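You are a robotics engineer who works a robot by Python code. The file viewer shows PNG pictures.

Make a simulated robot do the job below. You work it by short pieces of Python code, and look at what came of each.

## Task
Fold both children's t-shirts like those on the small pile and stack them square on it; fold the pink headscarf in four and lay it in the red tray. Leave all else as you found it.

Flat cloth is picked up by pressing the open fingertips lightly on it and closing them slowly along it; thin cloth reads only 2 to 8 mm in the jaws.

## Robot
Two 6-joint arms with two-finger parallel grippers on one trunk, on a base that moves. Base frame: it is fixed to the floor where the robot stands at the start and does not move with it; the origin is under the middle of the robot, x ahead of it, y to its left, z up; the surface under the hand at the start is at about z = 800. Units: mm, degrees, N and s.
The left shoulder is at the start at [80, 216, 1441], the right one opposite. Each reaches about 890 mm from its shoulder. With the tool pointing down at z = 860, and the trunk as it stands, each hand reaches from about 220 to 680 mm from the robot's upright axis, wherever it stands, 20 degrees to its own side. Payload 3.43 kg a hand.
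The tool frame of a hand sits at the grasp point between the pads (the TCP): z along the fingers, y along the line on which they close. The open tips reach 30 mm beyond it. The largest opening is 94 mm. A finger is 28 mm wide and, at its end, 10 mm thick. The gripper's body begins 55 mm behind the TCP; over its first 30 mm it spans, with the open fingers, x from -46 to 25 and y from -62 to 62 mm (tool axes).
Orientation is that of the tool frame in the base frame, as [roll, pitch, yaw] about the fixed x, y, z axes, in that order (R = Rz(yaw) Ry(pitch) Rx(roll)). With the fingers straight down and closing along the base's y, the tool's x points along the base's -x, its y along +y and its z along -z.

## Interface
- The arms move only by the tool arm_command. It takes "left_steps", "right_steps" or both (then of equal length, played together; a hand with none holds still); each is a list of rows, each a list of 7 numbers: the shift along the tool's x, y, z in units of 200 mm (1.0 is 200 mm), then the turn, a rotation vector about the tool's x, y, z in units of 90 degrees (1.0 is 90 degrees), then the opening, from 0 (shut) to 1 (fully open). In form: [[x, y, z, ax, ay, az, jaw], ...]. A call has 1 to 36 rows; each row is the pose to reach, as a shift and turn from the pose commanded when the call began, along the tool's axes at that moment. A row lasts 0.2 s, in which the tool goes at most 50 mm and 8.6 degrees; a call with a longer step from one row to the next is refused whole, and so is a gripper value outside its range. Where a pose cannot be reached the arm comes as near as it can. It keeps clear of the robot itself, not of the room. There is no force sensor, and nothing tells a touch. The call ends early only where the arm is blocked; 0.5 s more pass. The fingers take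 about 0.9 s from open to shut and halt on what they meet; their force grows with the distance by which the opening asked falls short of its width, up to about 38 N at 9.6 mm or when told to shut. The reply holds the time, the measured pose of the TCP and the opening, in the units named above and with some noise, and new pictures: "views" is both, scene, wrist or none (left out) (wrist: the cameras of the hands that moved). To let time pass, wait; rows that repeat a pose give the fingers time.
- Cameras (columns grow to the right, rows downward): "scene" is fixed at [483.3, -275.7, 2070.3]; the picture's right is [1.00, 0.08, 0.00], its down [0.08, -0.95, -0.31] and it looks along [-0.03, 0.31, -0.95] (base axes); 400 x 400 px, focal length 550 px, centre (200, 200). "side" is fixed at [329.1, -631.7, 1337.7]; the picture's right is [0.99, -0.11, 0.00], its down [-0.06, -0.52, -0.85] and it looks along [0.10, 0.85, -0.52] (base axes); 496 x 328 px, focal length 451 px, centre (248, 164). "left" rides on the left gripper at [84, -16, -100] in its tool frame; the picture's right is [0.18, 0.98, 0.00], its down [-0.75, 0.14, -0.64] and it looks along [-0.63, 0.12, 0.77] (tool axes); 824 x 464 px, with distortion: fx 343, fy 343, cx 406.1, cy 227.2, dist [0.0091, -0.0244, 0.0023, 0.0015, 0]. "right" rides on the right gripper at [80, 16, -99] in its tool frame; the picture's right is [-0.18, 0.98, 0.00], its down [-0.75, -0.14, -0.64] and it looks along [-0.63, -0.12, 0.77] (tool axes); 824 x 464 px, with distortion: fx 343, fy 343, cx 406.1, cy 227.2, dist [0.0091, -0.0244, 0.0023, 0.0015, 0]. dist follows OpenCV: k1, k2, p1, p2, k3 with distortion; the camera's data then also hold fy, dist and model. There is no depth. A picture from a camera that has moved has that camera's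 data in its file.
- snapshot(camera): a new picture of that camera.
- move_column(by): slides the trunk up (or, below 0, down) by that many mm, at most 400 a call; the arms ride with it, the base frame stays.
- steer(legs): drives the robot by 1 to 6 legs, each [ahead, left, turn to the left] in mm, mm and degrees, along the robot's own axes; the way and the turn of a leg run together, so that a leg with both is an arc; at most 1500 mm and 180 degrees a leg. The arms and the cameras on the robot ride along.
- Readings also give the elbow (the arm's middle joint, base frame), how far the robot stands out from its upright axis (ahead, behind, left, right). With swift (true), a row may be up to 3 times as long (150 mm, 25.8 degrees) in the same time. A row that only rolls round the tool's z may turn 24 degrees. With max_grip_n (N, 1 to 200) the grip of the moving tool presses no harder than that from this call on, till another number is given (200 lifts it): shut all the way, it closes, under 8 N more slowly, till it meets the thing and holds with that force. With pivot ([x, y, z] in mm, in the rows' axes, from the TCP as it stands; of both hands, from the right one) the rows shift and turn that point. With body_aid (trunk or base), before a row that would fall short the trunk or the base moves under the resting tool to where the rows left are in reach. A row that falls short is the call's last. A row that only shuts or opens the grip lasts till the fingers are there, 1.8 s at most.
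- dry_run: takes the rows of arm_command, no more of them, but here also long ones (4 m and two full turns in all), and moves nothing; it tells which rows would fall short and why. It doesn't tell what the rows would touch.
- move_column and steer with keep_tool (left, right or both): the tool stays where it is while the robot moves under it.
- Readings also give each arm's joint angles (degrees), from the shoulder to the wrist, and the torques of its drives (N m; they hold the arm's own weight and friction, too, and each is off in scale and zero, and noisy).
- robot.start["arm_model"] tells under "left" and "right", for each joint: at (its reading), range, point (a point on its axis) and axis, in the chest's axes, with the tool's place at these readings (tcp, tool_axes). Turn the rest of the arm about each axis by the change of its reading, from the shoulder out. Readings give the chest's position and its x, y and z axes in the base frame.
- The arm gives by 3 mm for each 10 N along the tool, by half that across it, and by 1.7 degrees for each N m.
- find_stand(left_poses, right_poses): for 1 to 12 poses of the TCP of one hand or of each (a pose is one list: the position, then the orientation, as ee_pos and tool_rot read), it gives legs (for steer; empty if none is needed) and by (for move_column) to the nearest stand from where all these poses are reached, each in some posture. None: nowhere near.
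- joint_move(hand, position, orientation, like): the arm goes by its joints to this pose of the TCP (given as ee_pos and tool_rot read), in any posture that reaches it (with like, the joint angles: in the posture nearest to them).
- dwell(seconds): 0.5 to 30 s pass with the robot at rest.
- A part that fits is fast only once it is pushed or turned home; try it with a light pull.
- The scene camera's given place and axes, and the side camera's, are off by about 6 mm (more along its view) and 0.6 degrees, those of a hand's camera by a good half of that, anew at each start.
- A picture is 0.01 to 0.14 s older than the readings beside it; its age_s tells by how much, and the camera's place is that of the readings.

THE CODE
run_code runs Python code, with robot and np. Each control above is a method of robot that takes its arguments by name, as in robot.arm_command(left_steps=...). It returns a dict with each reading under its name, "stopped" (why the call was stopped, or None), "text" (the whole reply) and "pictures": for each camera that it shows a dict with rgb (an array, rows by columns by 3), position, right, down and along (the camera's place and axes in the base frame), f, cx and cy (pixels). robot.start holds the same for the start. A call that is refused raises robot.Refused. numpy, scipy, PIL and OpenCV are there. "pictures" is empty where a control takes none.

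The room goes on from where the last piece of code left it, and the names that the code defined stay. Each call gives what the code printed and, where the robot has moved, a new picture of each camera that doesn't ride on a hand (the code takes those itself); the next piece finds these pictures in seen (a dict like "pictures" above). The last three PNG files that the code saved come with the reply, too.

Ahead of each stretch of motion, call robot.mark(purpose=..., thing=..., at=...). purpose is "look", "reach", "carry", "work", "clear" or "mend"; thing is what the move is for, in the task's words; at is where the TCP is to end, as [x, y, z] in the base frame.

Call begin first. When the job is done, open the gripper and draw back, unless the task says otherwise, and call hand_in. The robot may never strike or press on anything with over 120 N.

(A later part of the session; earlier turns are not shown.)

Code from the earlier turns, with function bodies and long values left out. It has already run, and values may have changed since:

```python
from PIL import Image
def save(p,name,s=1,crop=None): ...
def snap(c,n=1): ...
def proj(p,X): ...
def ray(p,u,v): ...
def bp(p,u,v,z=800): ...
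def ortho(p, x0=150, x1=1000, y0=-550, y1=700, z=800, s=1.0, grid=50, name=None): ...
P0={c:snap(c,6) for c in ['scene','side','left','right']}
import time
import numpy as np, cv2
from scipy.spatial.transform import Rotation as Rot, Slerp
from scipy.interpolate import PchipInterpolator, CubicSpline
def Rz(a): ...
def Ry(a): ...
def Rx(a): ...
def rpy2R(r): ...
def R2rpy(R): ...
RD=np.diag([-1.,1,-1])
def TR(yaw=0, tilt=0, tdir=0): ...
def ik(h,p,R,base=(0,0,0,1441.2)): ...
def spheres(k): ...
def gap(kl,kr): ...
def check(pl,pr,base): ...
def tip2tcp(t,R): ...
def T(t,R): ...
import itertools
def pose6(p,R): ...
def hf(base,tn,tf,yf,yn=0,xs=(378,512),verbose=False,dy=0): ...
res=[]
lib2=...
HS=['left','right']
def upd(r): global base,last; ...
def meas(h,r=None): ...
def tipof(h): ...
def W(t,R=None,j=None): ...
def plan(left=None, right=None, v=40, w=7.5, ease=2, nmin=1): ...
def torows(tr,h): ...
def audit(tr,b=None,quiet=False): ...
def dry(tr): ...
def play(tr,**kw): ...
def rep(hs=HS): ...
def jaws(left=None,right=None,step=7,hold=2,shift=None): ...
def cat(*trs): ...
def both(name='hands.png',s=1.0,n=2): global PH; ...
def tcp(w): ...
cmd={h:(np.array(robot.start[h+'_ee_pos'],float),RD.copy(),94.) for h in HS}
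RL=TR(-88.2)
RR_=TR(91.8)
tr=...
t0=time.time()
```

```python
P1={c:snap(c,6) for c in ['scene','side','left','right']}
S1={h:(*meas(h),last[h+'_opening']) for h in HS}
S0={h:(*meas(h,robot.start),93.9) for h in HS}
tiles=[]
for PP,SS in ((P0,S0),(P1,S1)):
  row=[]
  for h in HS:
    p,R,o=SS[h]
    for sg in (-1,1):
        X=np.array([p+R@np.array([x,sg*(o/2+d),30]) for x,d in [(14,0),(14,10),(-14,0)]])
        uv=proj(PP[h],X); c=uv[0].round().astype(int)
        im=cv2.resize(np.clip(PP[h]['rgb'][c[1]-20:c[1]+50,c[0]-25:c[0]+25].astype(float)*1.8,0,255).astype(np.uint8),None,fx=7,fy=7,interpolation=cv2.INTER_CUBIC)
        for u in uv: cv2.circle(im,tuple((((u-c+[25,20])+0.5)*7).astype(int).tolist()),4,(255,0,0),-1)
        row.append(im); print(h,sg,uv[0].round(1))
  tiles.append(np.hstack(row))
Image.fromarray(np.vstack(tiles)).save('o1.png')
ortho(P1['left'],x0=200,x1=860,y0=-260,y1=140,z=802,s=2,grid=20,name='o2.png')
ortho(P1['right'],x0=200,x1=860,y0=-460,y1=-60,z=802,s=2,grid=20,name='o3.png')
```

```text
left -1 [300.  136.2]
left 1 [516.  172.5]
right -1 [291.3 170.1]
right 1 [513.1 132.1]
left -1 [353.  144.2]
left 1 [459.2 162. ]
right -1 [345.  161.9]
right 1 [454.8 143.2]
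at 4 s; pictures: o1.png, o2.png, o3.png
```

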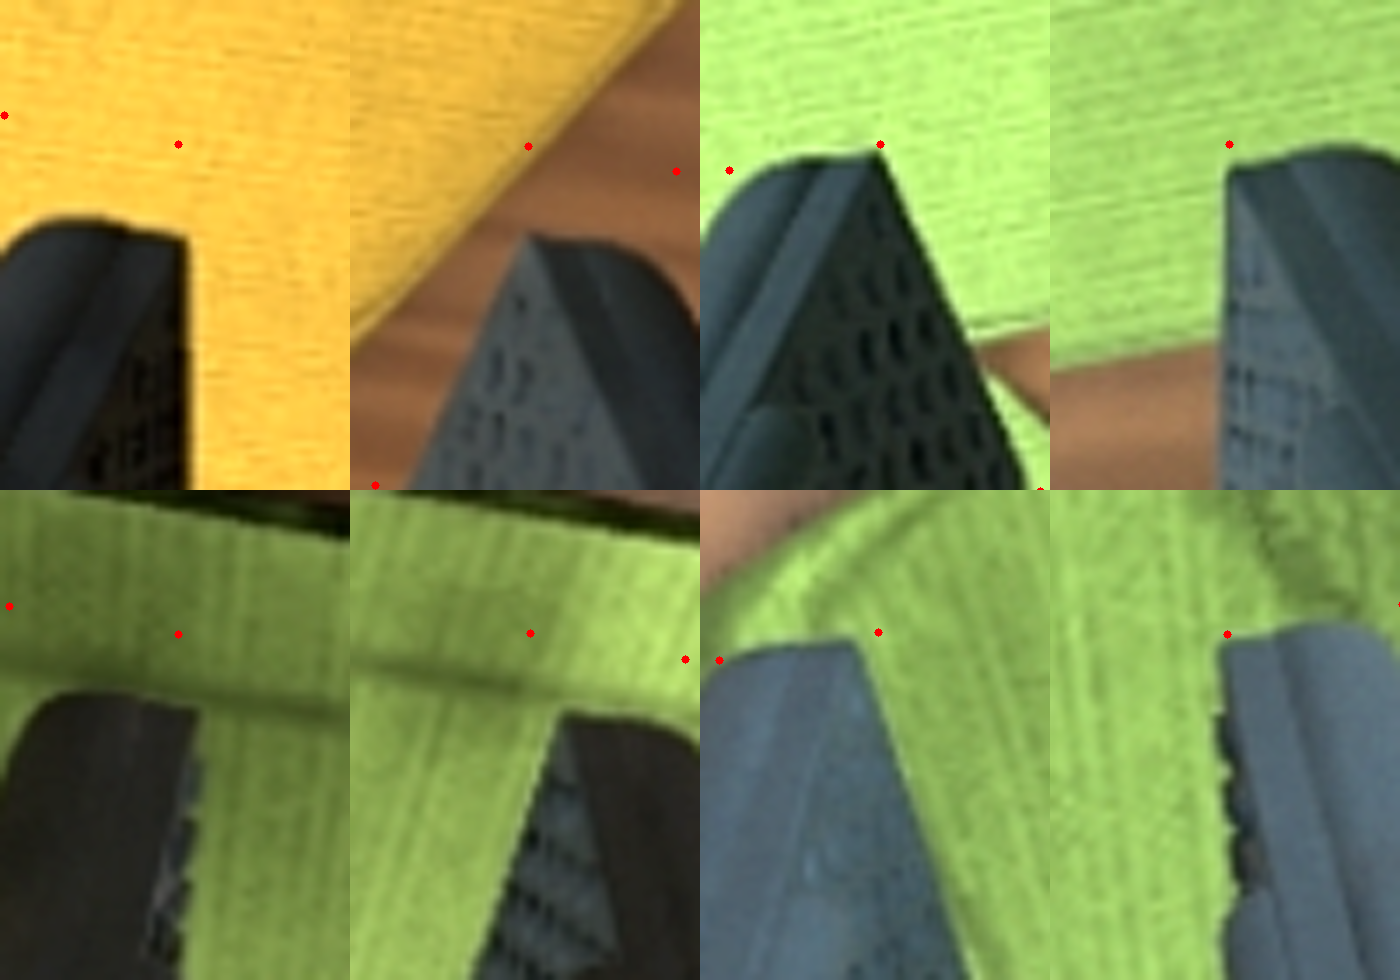

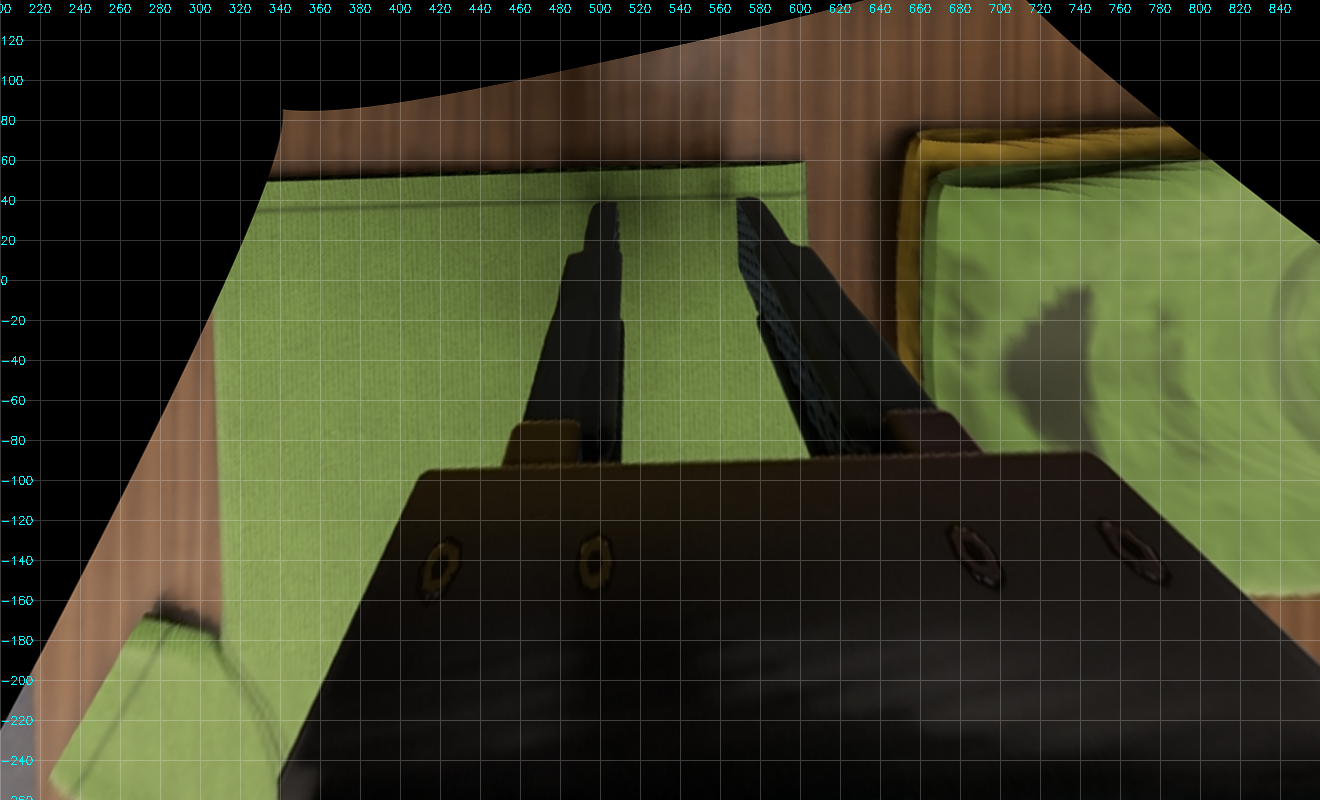

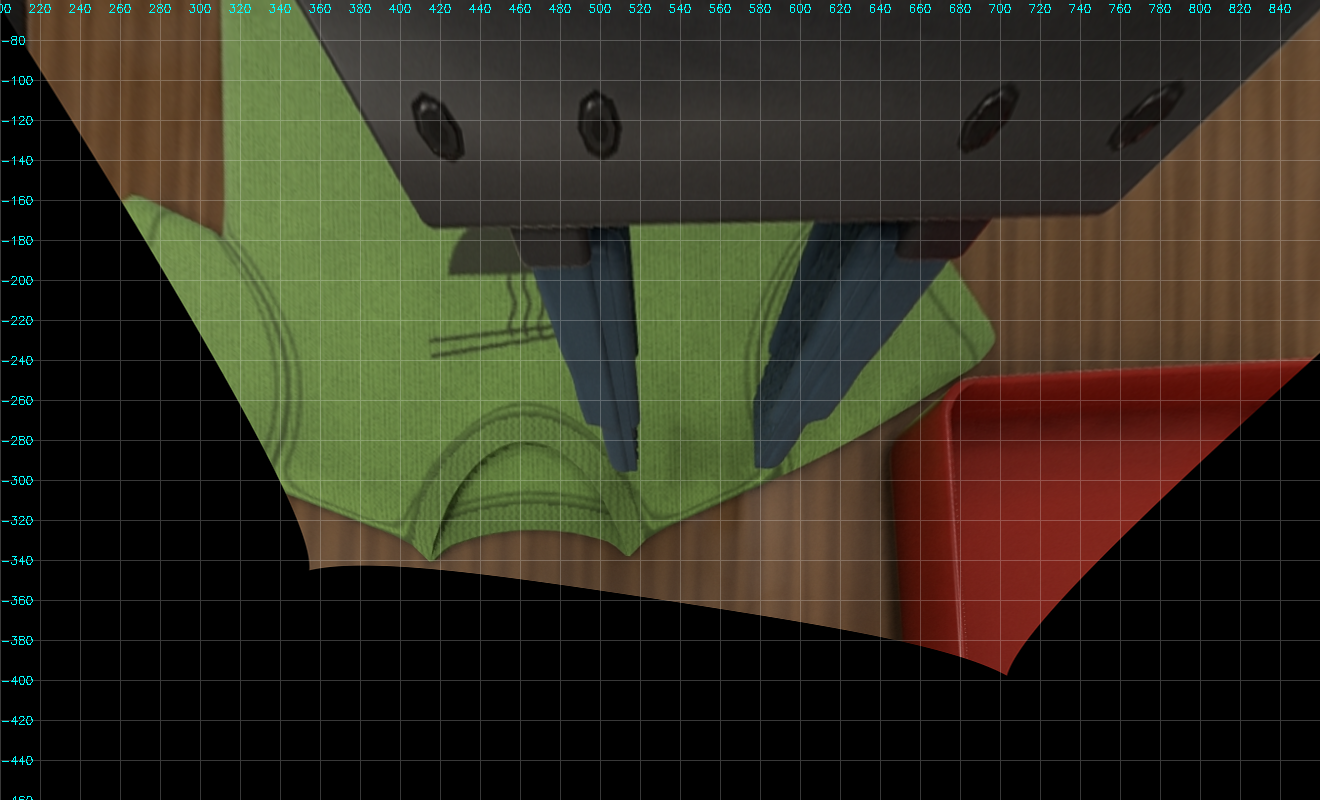

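```python
from scipy.optimize import least_squares
obs=[('A',P0,'scene',601.5,70,802),('A',P0,'right',600,63.5,802),('A',P1,'left',603,59,802),('A',P0,'left',606,63,800),
('B',P0,'scene',600,148.5,802),('B',P0,'right',599,144,800),('B',P0,'left',602,142,800),('B',P0,'side',604,148,800),
('C',P0,'scene',308,-171,802),('C',P1,'left',310,-179,802),('C',P1,'right',311,-177,802),('C',P0,'side',312,-168,800),
('D',P0,'scene',496,-191.5,802),('D',P0,'right',494,-195.5,802),('D',P0,'side',500,-190,800),
('D2',P0,'scene',424.5,-194,802),('D2',P1,'right',424.5,-197.5,802),('D2',P0,'side',428,-192,800),
('E',P0,'right',511.5,-335,802),('E',P1,'right',514.5,-338,802),
('F',P0,'scene',416.5,-234.5,802),('F',P1,'right',415.5,-238,802),
('G',P0,'scene',223,-240,802),('G',P1,'left',224,-250,802),
('H',P0,'scene',679,450,802),('H',P0,'left',684,444,800),('I',P0,'scene',595,380.5,802),('I',P0,'left',597,376,800),
('J',P0,'scene',388,542,802),('J',P0,'left',389,540,800),('K',P0,'scene',299,139,802),('K',P0,'side',300,139,800),
('L',P0,'scene',302,60.5,802),('L',P0,'side',304,65,800),('M',P0,'scene',646,-145,802),('M',P0,'right',643,-150,802),('M',P0,'side',654,-142,800)]
ob=[(n,PP[c],c,proj(PP[c],[x,y,z])) for n,PP,c,x,y,z in obs]
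names=sorted(set(o[0] for o in obs)); X0=np.array([[o[3:5] for o in obs if o[0]==n][0] for n in names],float)
fo=[(P0,S0,'left',-1,301.2,149.8),(P0,S0,'left',1,516.3,184.9),(P1,S1,'left',-1,356,155),(P1,S1,'left',1,463.5,173.2),(P0,S0,'right',-1,291.3,170.9),(P0,S0,'right',1,513.1,135.1),(P1,S1,'right',-1,342,162.9),(P1,S1,'right',1,453.7,144.8)]
CN=['scene','side','left','right']
def corr(p,e):
    q=dict(p); A=np.stack([p['right'],p['down'],p['along']],1); q['position']=p['position']+A@e[:3]
    A=A@Rot.from_rotvec(e[3:],degrees=True).as_matrix(); q['right'],q['down'],q['along']=A.T; return q
def resid(v):
    E=dict(zip(CN,v[:24].reshape(4,6))); z=v[24]; fx=v[25]; X=v[26:].reshape(-1,2); r=[]
    for n,p,c,uv in ob:
        r+=list((proj(corr(p,E[c]),[*X[names.index(n)],z])-uv)/(0.6 if c in('scene','side') else 1.5))
    for PP,SS,h,sg,u,w in fo:
        p,R,o=SS[h]; r+=list((proj(corr(PP[h],E[h]),p+R@np.array([fx,sg*o/2,30]))-[u,w])/1.2)
    for c in CN: r+=list(E[c]/(np.array([5,5,8,.5,.5,.5]) if c in('scene','side') else np.array([3,3,4,.35,.35,.35])))
    r+=[(z-803)/6,(fx-13.5)/1]
    return np.array(r)
sol=least_squares(resid,np.r_[np.zeros(24),803,14,X0.ravel()])
CE=dict(zip(CN,sol.x[:24].reshape(4,6)))
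for c in CN: print(c,CE[c].round(2))
print('z',sol.x[24:26],'rms',np.sqrt(np.mean(sol.fun**2)),np.abs(sol.fun).max())
print(dict(zip(names,sol.x[26:].reshape(-1,2).round(1).tolist())))
_snap=snap
def snap(c,n=2): return corr(_snap(c,n),CE[c])
P0c={c:corr(P0[c],CE[c]) for c in CN};P1c={c:corr(P1[c],CE[c]) for c in CN}
Z=sol.x[24]
a=ortho(P1c['left'],x0=320,x1=640,y0=-20,y1=100,z=Z,s=3.5,grid=20)
b=ortho(P1c['right'],x0=320,x1=640,y0=-360,y1=-240,z=Z,s=3.5,grid=20)
Image.fromarray(np.vstack([a,b])).save('o1.png')
```

```text
scene [ 0.86  1.51  3.54 -0.18 -0.13 -0.11]
side [-1.1   7.55  0.35  0.2  -0.18  0.01]
left [-0.57 -4.59 -0.18  0.   -0.14 -0.16]
right [ 0.7  -0.77  0.45 -0.2  -0.01 -0.28]
z [800.96046729  13.45350345] rms 0.5686108907586509 1.9643996419516916
{'A': [600.0, 63.7], 'B': [597.5, 142.2], 'C': [308.6, -175.6], 'D': [495.0, -196.1], 'D2': [423.7, -198.2], 'E': [514.1, -337.6], 'F': [415.2, -238.6], 'G': [223.0, -245.3], 'H': [676.0, 442.1], 'I': [591.8, 373.9], 'J': [385.4, 535.0], 'K': [296.8, 132.1], 'L': [300.6, 55.5], 'M': [645.6, -149.4]}
at 4 s; pictures: o1.png
```

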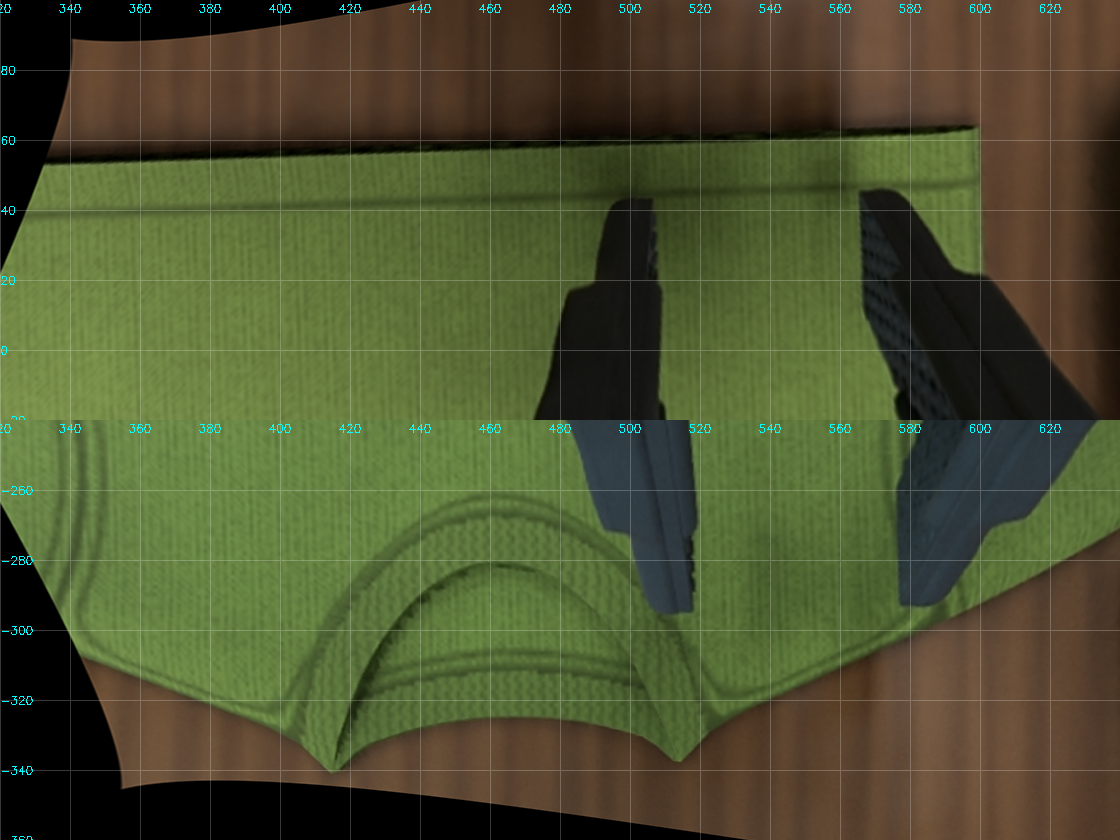

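```python
robot.mark(purpose='reach',thing='green t-shirt',at=[531,45,829])
tr=plan(left=[W([531,45,808]),W([531,45,799])],right=[W([543.5,-298,808]),W([543.5,-298,799])],v=12)
play(tr); both()
```

```text
left tip [531.1  45.3 802.7] err [0.  0.4 3.7] rot 0.3 open 45.9 tq [-0.6, 12.4, -0.61, 3.93, 0.08, 0.06, -0.05]
right tip [ 543.5 -298.   802.5] err [ 0.  -0.1  3.5] rot 0.2 open 45.9 tq [-0.38, 8.65, 0.03, 3.78, -0.13, -0.03, -0.06]
t 5.3 base (0.1, 0.1, -0.0, 1441.6)
at 5 s; pictures: scene, side, hands.png
```

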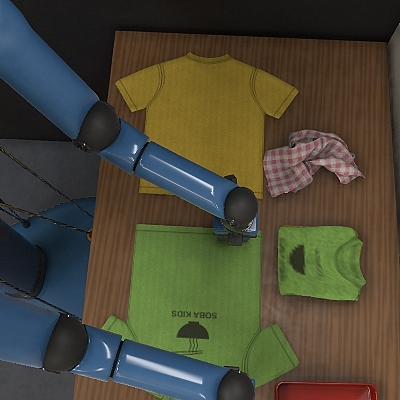

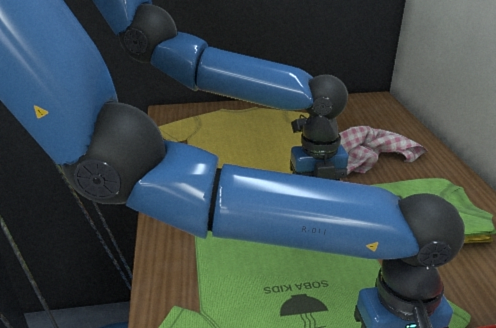

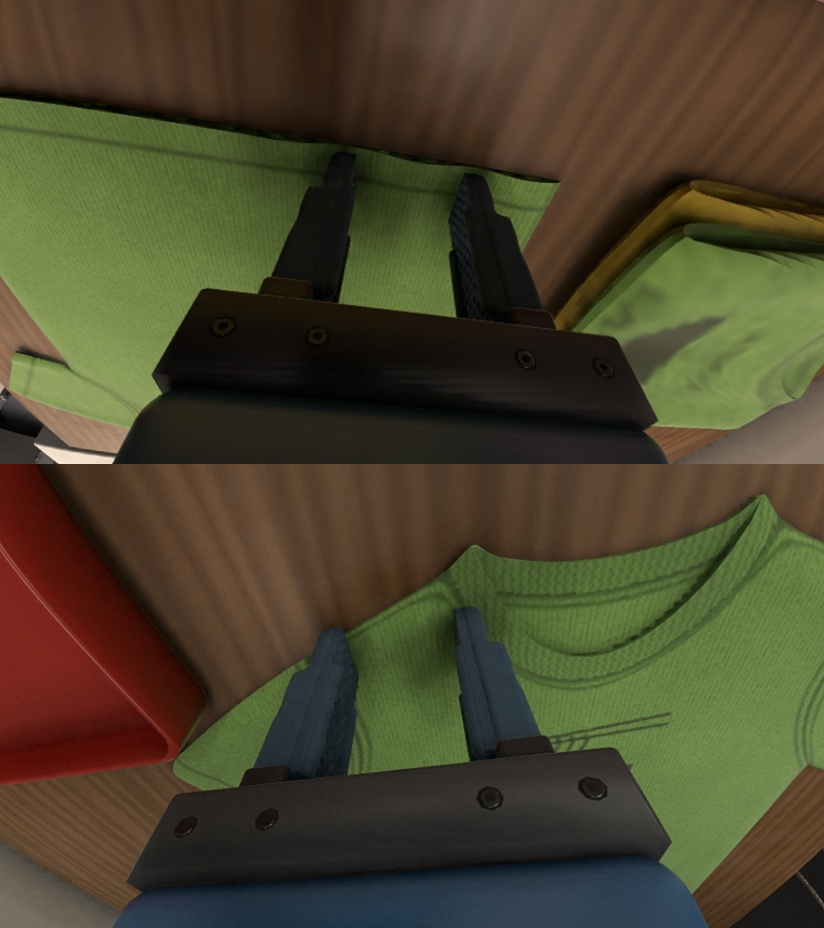

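```python
play(jaws(0,0,step=6,hold=2,shift={'left':[0,0,1.5],'right':[0,0,1.5]})); both(s=1.5)
```

```text
left tip [531.7  44.9 803. ] err [0.5 0.  2.5] rot 0.5 open 3.9 tq [0.16, 13.12, -0.59, 5.22, -0.14, 0.04, -0.06]
right tip [ 543.7 -298.1  802.6] err [ 0.1 -0.1  2.1] rot 0.3 open 3.9 tq [-0.01, 9.81, 0.06, 4.69, -0.15, 0.16, -0.09]
t 9.7 base (0.1, 0.1, -0.0, 1441.2)
at 10 s; pictures: scene, side, hands.png
```

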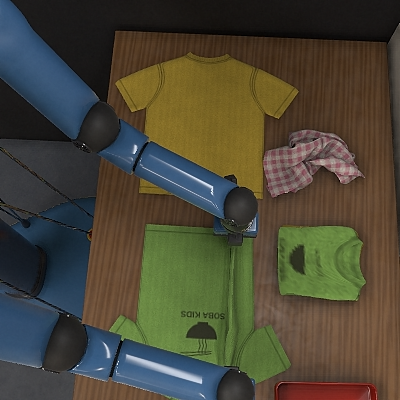

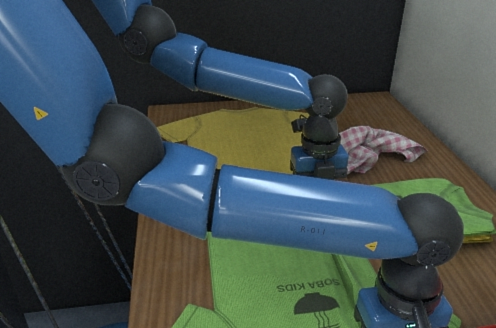

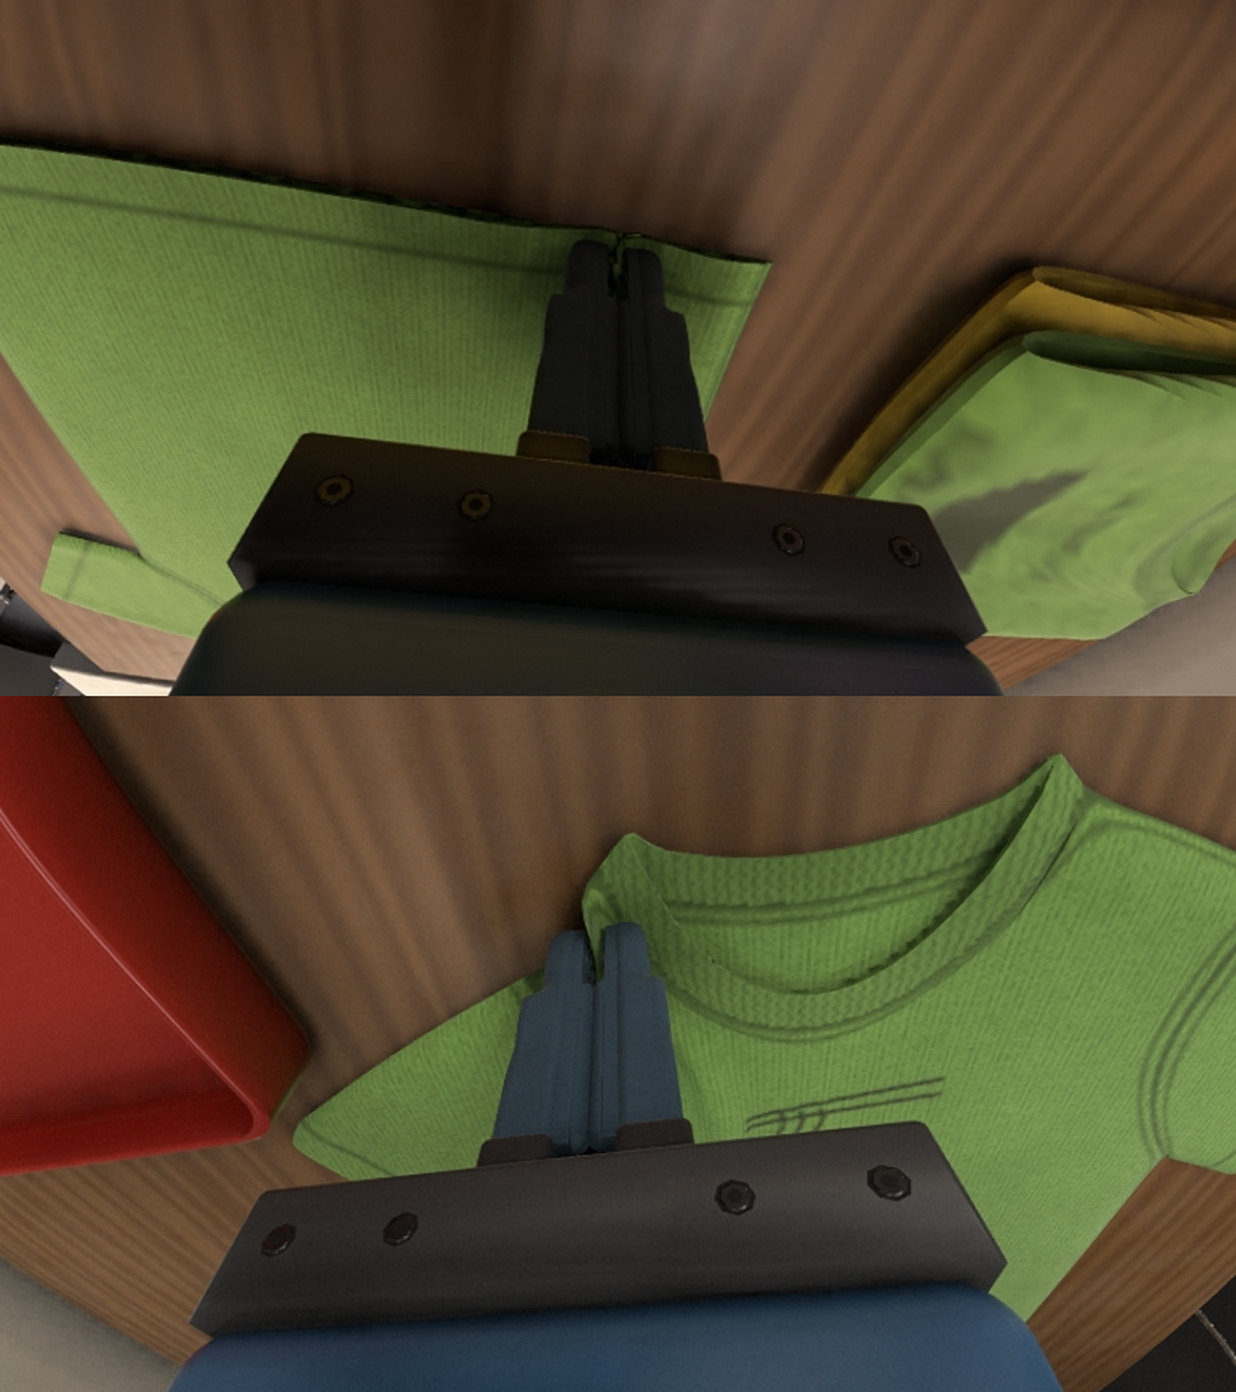

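```python
def lean(R,t,d=0): return TR(0,t,d)@RD.T@R
def off(dx,z,a): return [a[0]+dx*0.9995,a[1]+dx*0.031,z]
aL=np.array([531,45.]);aR=np.array([543.5,-298.5])
way=[(-8,845,0),(-55,912,6),(-125,948,12)]
tr=plan(left=[W(off(dx,z,aL),lean(RL,t,1.8)) for dx,z,t in way],right=[W(off(dx,z,aR),lean(RR_,t,1.8)) for dx,z,t in way],v=26)
audit(tr)
robot.mark(purpose='work',thing='green t-shirt',at=[406,41,978])
play(tr); both(s=1.5)
```

```text
rows 11 margins L,R,gap [ 10.  11. 241.] at [10  8 10]
left tip [406.3  41.4 947.6] err [ 0.4  0.3 -0.3] rot 0.2 open 3.9 tq [-0.19, 8.45, -0.59, 6.53, -0.15, 0.17, -0.05]
right tip [ 418.  -302.2  947.7] err [-0.4  0.2 -0.2] rot 0.2 open 3.9 tq [0.09, 5.42, 0.1, 5.92, -0.06, 0.33, -0.11]
t 12.3 base (0.1, 0.1, -0.0, 1441.2)
at 13 s; pictures: scene, side, hands.png
```

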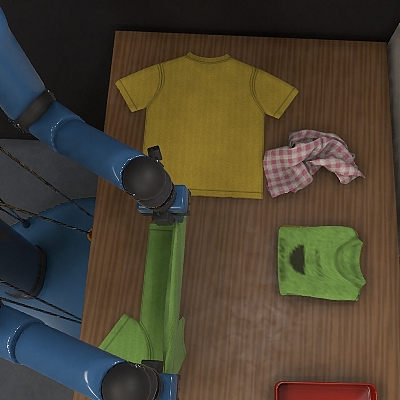

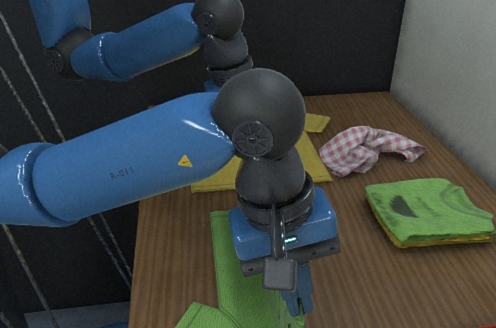

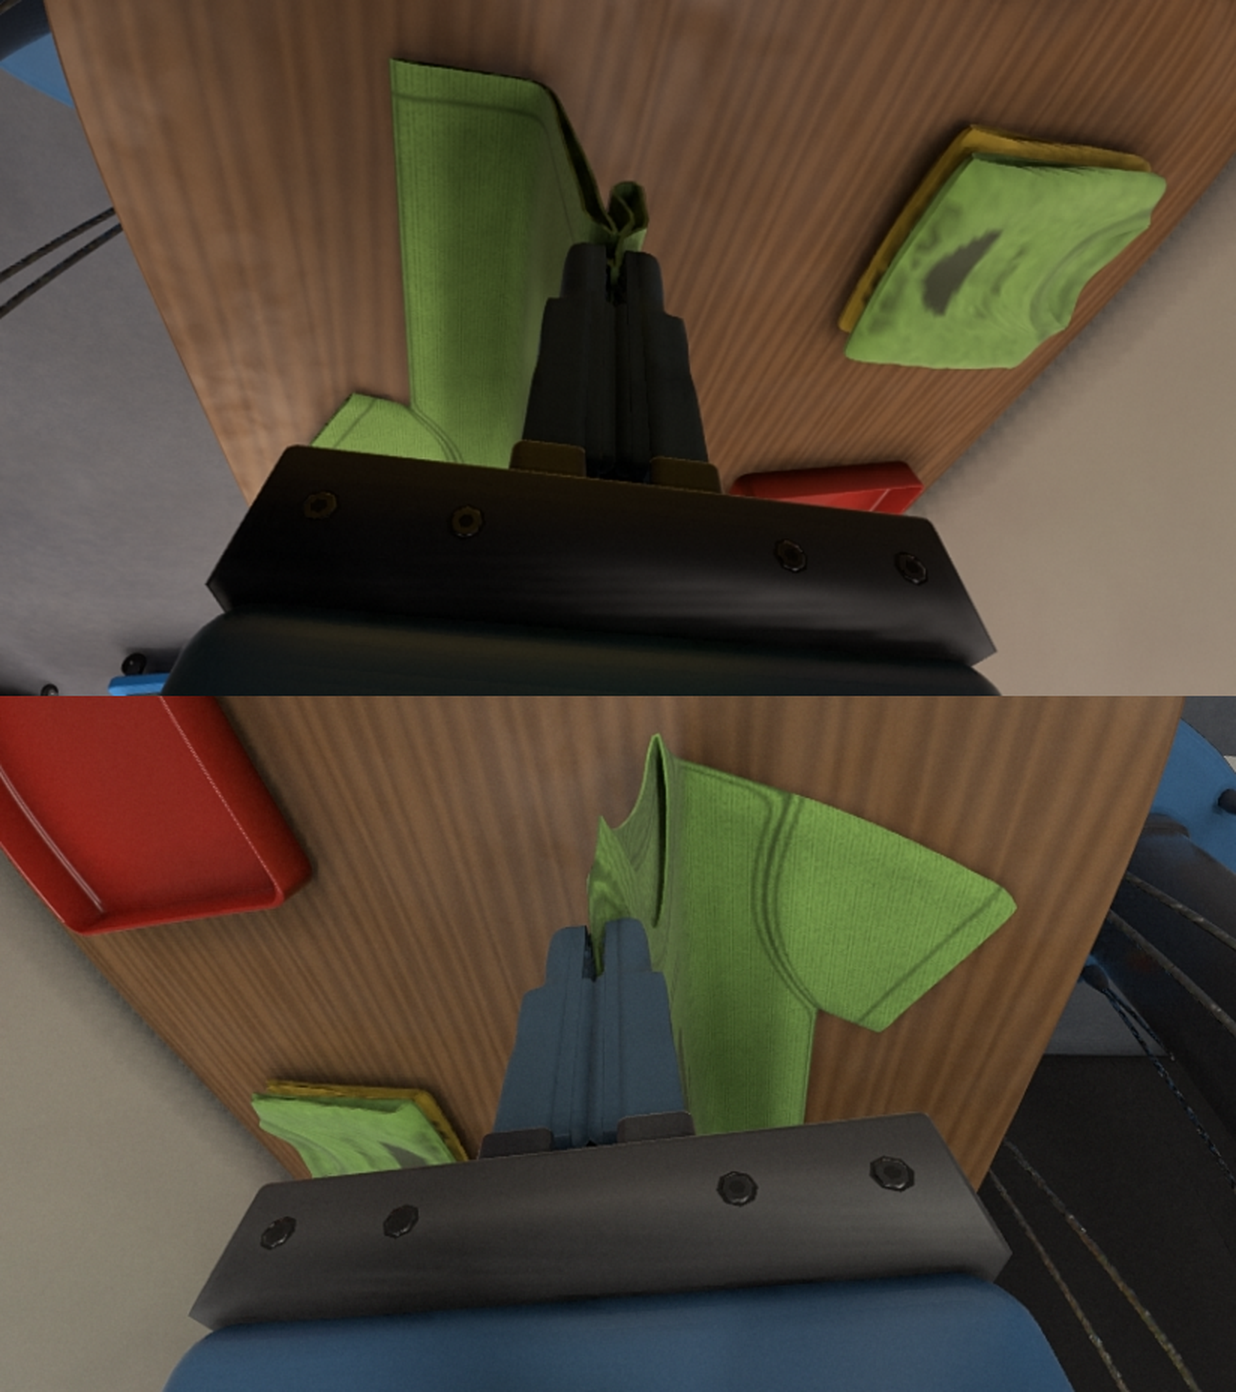

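```python
sc=snap('scene',6); save(sc,'o1.png',5,(80,170,260,400))
a=np.clip(PH['left']['rgb'][20:220,240:520]*1.7,0,255).astype(np.uint8)
b=PH['right']['rgb'][0:200,300:580]
save(np.vstack([a,b]),'o2.png',3.2)
```

```text
at 13 s; pictures: o1.png, o2.png
```

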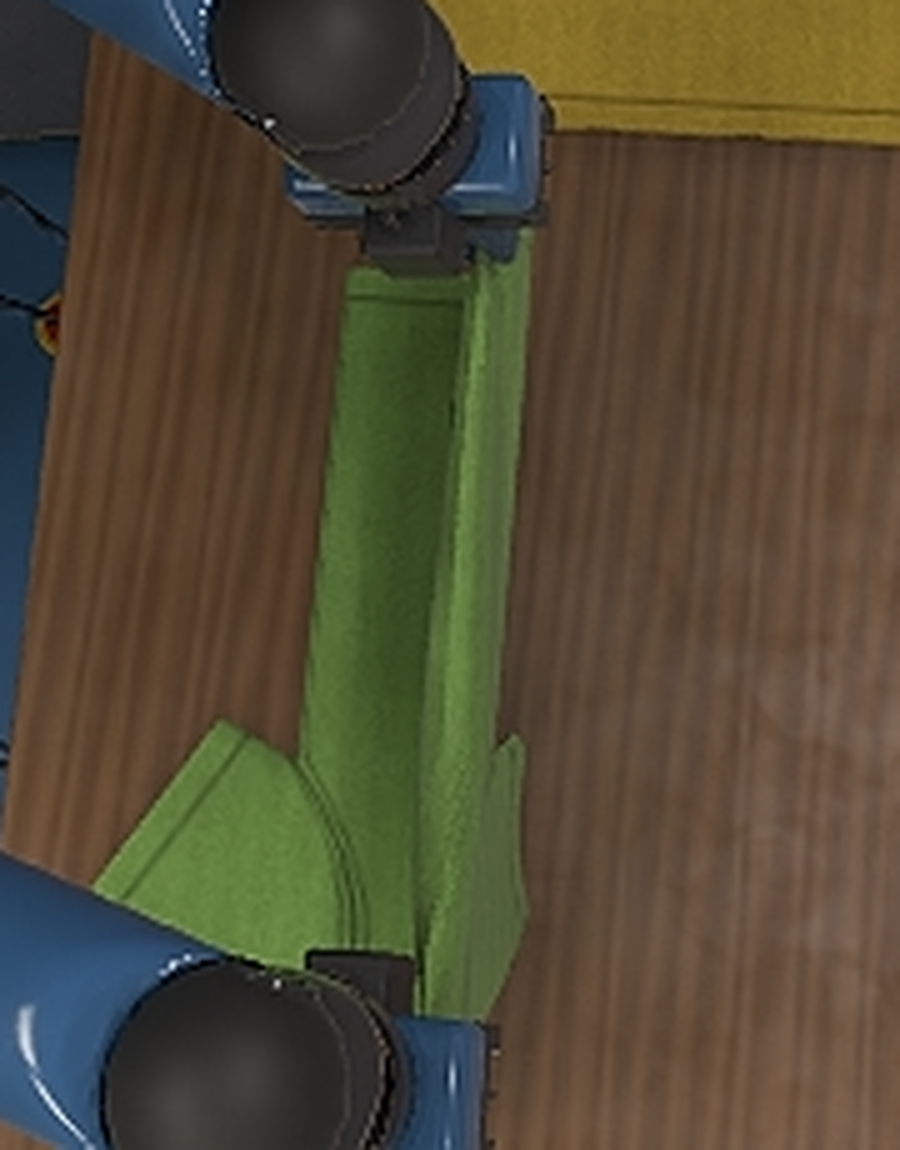

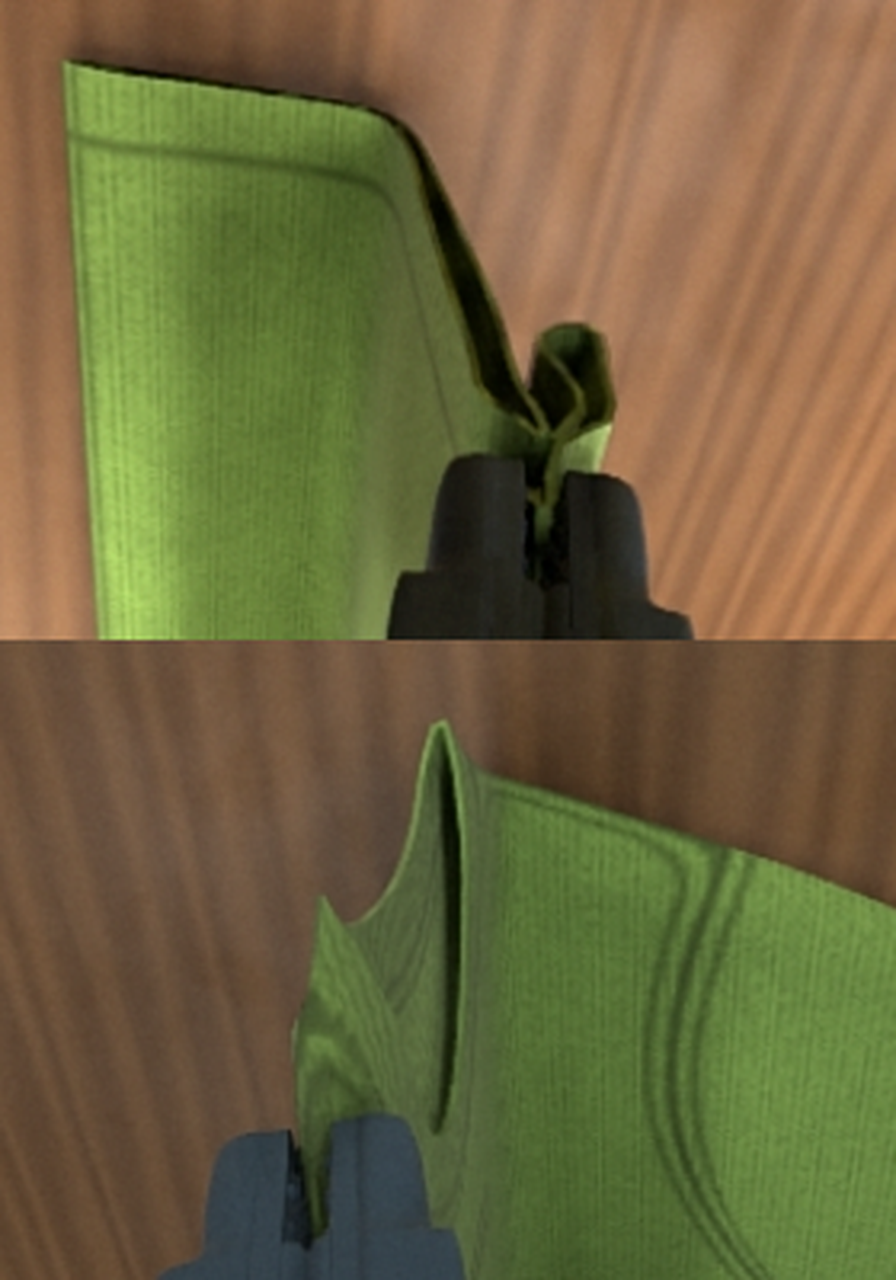

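```python
way=[(-88,933,0),(-45,890,-6),(-10,843,-14),(12,812,-18)]
tr=plan(left=[W(off(dx,z,aL),lean(RL,t,1.8)) for dx,z,t in way],right=[W(off(dx,z,aR),lean(RR_,t,1.8)) for dx,z,t in way],v=20)
m=audit(tr);print(m[:,:2].round().T)
if m[:,:2].min()>0:
    robot.mark(purpose='work',thing='green t-shirt',at=[552,45,841])
    play(tr); both(s=1.5)
```

```text
rows 13 margins L,R,gap [ -8.  -5. 241.] at [12 12  0]
[[ 9.  6.  4.  4.  6.  8. 10. 13. 15. 16.  4. -4. -8.]
 [10.  6.  4.  4.  5.  7.  9. 11. 14. 17.  7. -1. -5.]]
at 13 s; pictures: none, as the robot has not moved
```

```python
way=[(-88,933,1),(-45,890,-5),(-12,845,-8),(8,812,-8)]
tr=plan(left=[W(off(dx,z,aL),lean(RL,t,1.8)) for dx,z,t in way],right=[W(off(dx,z,aR),lean(RR_,t,1.8)) for dx,z,t in way],v=20)
m=audit(tr)
if m[:,:2].min()>0:
    robot.mark(purpose='work',thing='green t-shirt',at=[543,45,842])
    play(tr); both(s=1.5)
```

```text
rows 13 margins L,R,gap [  5.   4. 241.] at [2 3 0]
left tip [540.1  45.3 812.3] err [1.  0.  0.3] rot 0.2 open 3.9 tq [-0.14, 16.78, -0.63, 6.01, -0.07, -0.26, -0.03]
right tip [ 551.9 -298.1  812.5] err [0.2 0.2 0.5] rot 0.4 open 3.9 tq [0.02, 11.83, -0.11, 5.36, -0.19, -0.32, -0.1]
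t 16.1 base (0.1, 0.1, -0.0, 1441.3)
at 16 s; pictures: scene, side, hands.png
```

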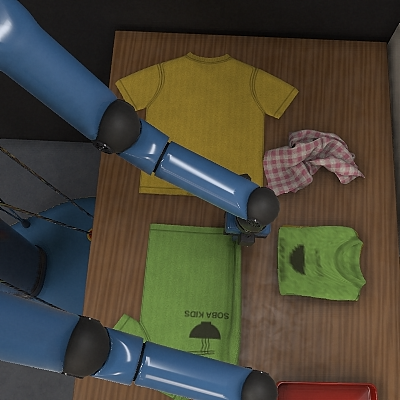

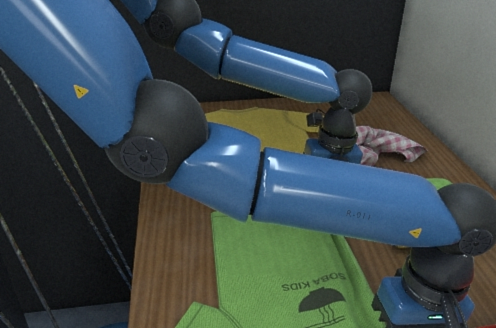

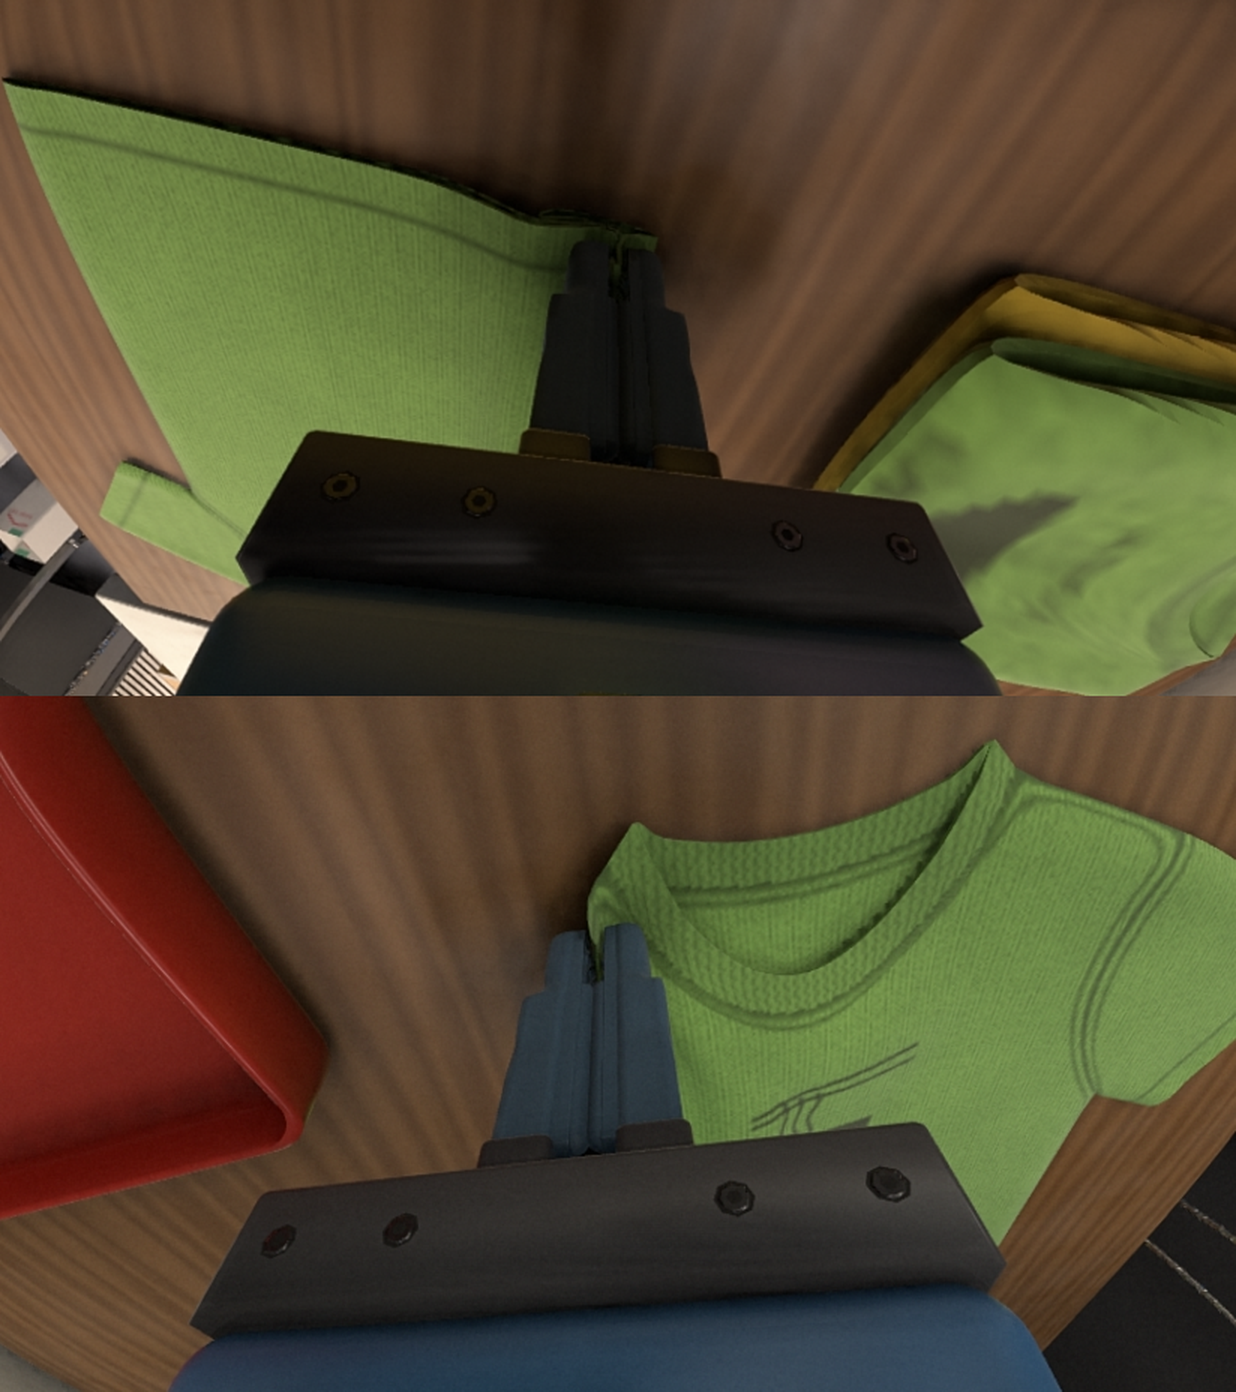

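```python
robot.mark(purpose='clear',thing='green t-shirt',at=[548,45,880])
t1=plan(left=[W(off(11,817,aL),None,34)],right=[W(off(11,817,aR),None,34)],nmin=4,ease=0)
t1={h:t1[h]+[t1[h][-1]] for h in t1}
play(t1)
robot.mark(purpose='reach',thing='green t-shirt',at=[400,41,870])
tr=plan(left=[W(off(10,850,aL),None,38),W(off(-55,872,aL),RL,46),W([399,41,840],RL,46)],right=[W(off(10,850,aR),None,38),W(off(-55,872,aR),RR_,46),W([412,-302,840],RR_,46)],v=40)
audit(tr);play(tr);both()
sc=snap('scene',6)
ortho(sc,x0=200,x1=640,y0=-360,y1=100,z=805,s=2.2,grid=20,name='o1.png')
a=ortho(PH['left'],x0=300,x1=620,y0=-20,y1=100,z=805,s=3.5,grid=20)
b=ortho(PH['right'],x0=300,x1=620,y0=-360,y1=-240,z=805,s=3.5,grid=20)
Image.fromarray(np.vstack([a,b])).save('o2.png')
```

```text
left tip [542.8  45.3 816.8] err [ 0.8 -0.1 -0.2] rot 0.0 open 33.9 tq [-0.16, 17.31, -0.59, 6.28, 0.04, -0.17, -0.04]
right tip [ 554.7 -298.1  816.6] err [ 0.2  0.1 -0.4] rot 0.2 open 33.9 tq [-0.43, 12.86, -0.09, 5.26, -0.13, -0.16, -0.09]
t 17.4 base (0.1, 0.1, -0.0, 1441.2)
rows 7 margins L,R,gap [ 15.  15. 243.] at [0 3 6]
left tip [399.2  40.9 839.8] err [ 0.1 -0.1 -0.2] rot 0.2 open 46.2 tq [0.19, 9.15, -0.49, 7.04, 0.07, -0.02, -0.1]
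right tip [ 411.9 -302.5  840.5] err [-0.2 -0.6  0.5] rot 0.3 open 46.2 tq [-1.1, 6.13, 0.49, 5.55, -0.14, -0.04, -0.06]
t 19.3 base (0.1, 0.1, -0.0, 1441.2)
at 19 s; pictures: scene, side, hands.png, o1.png, o2.png
```

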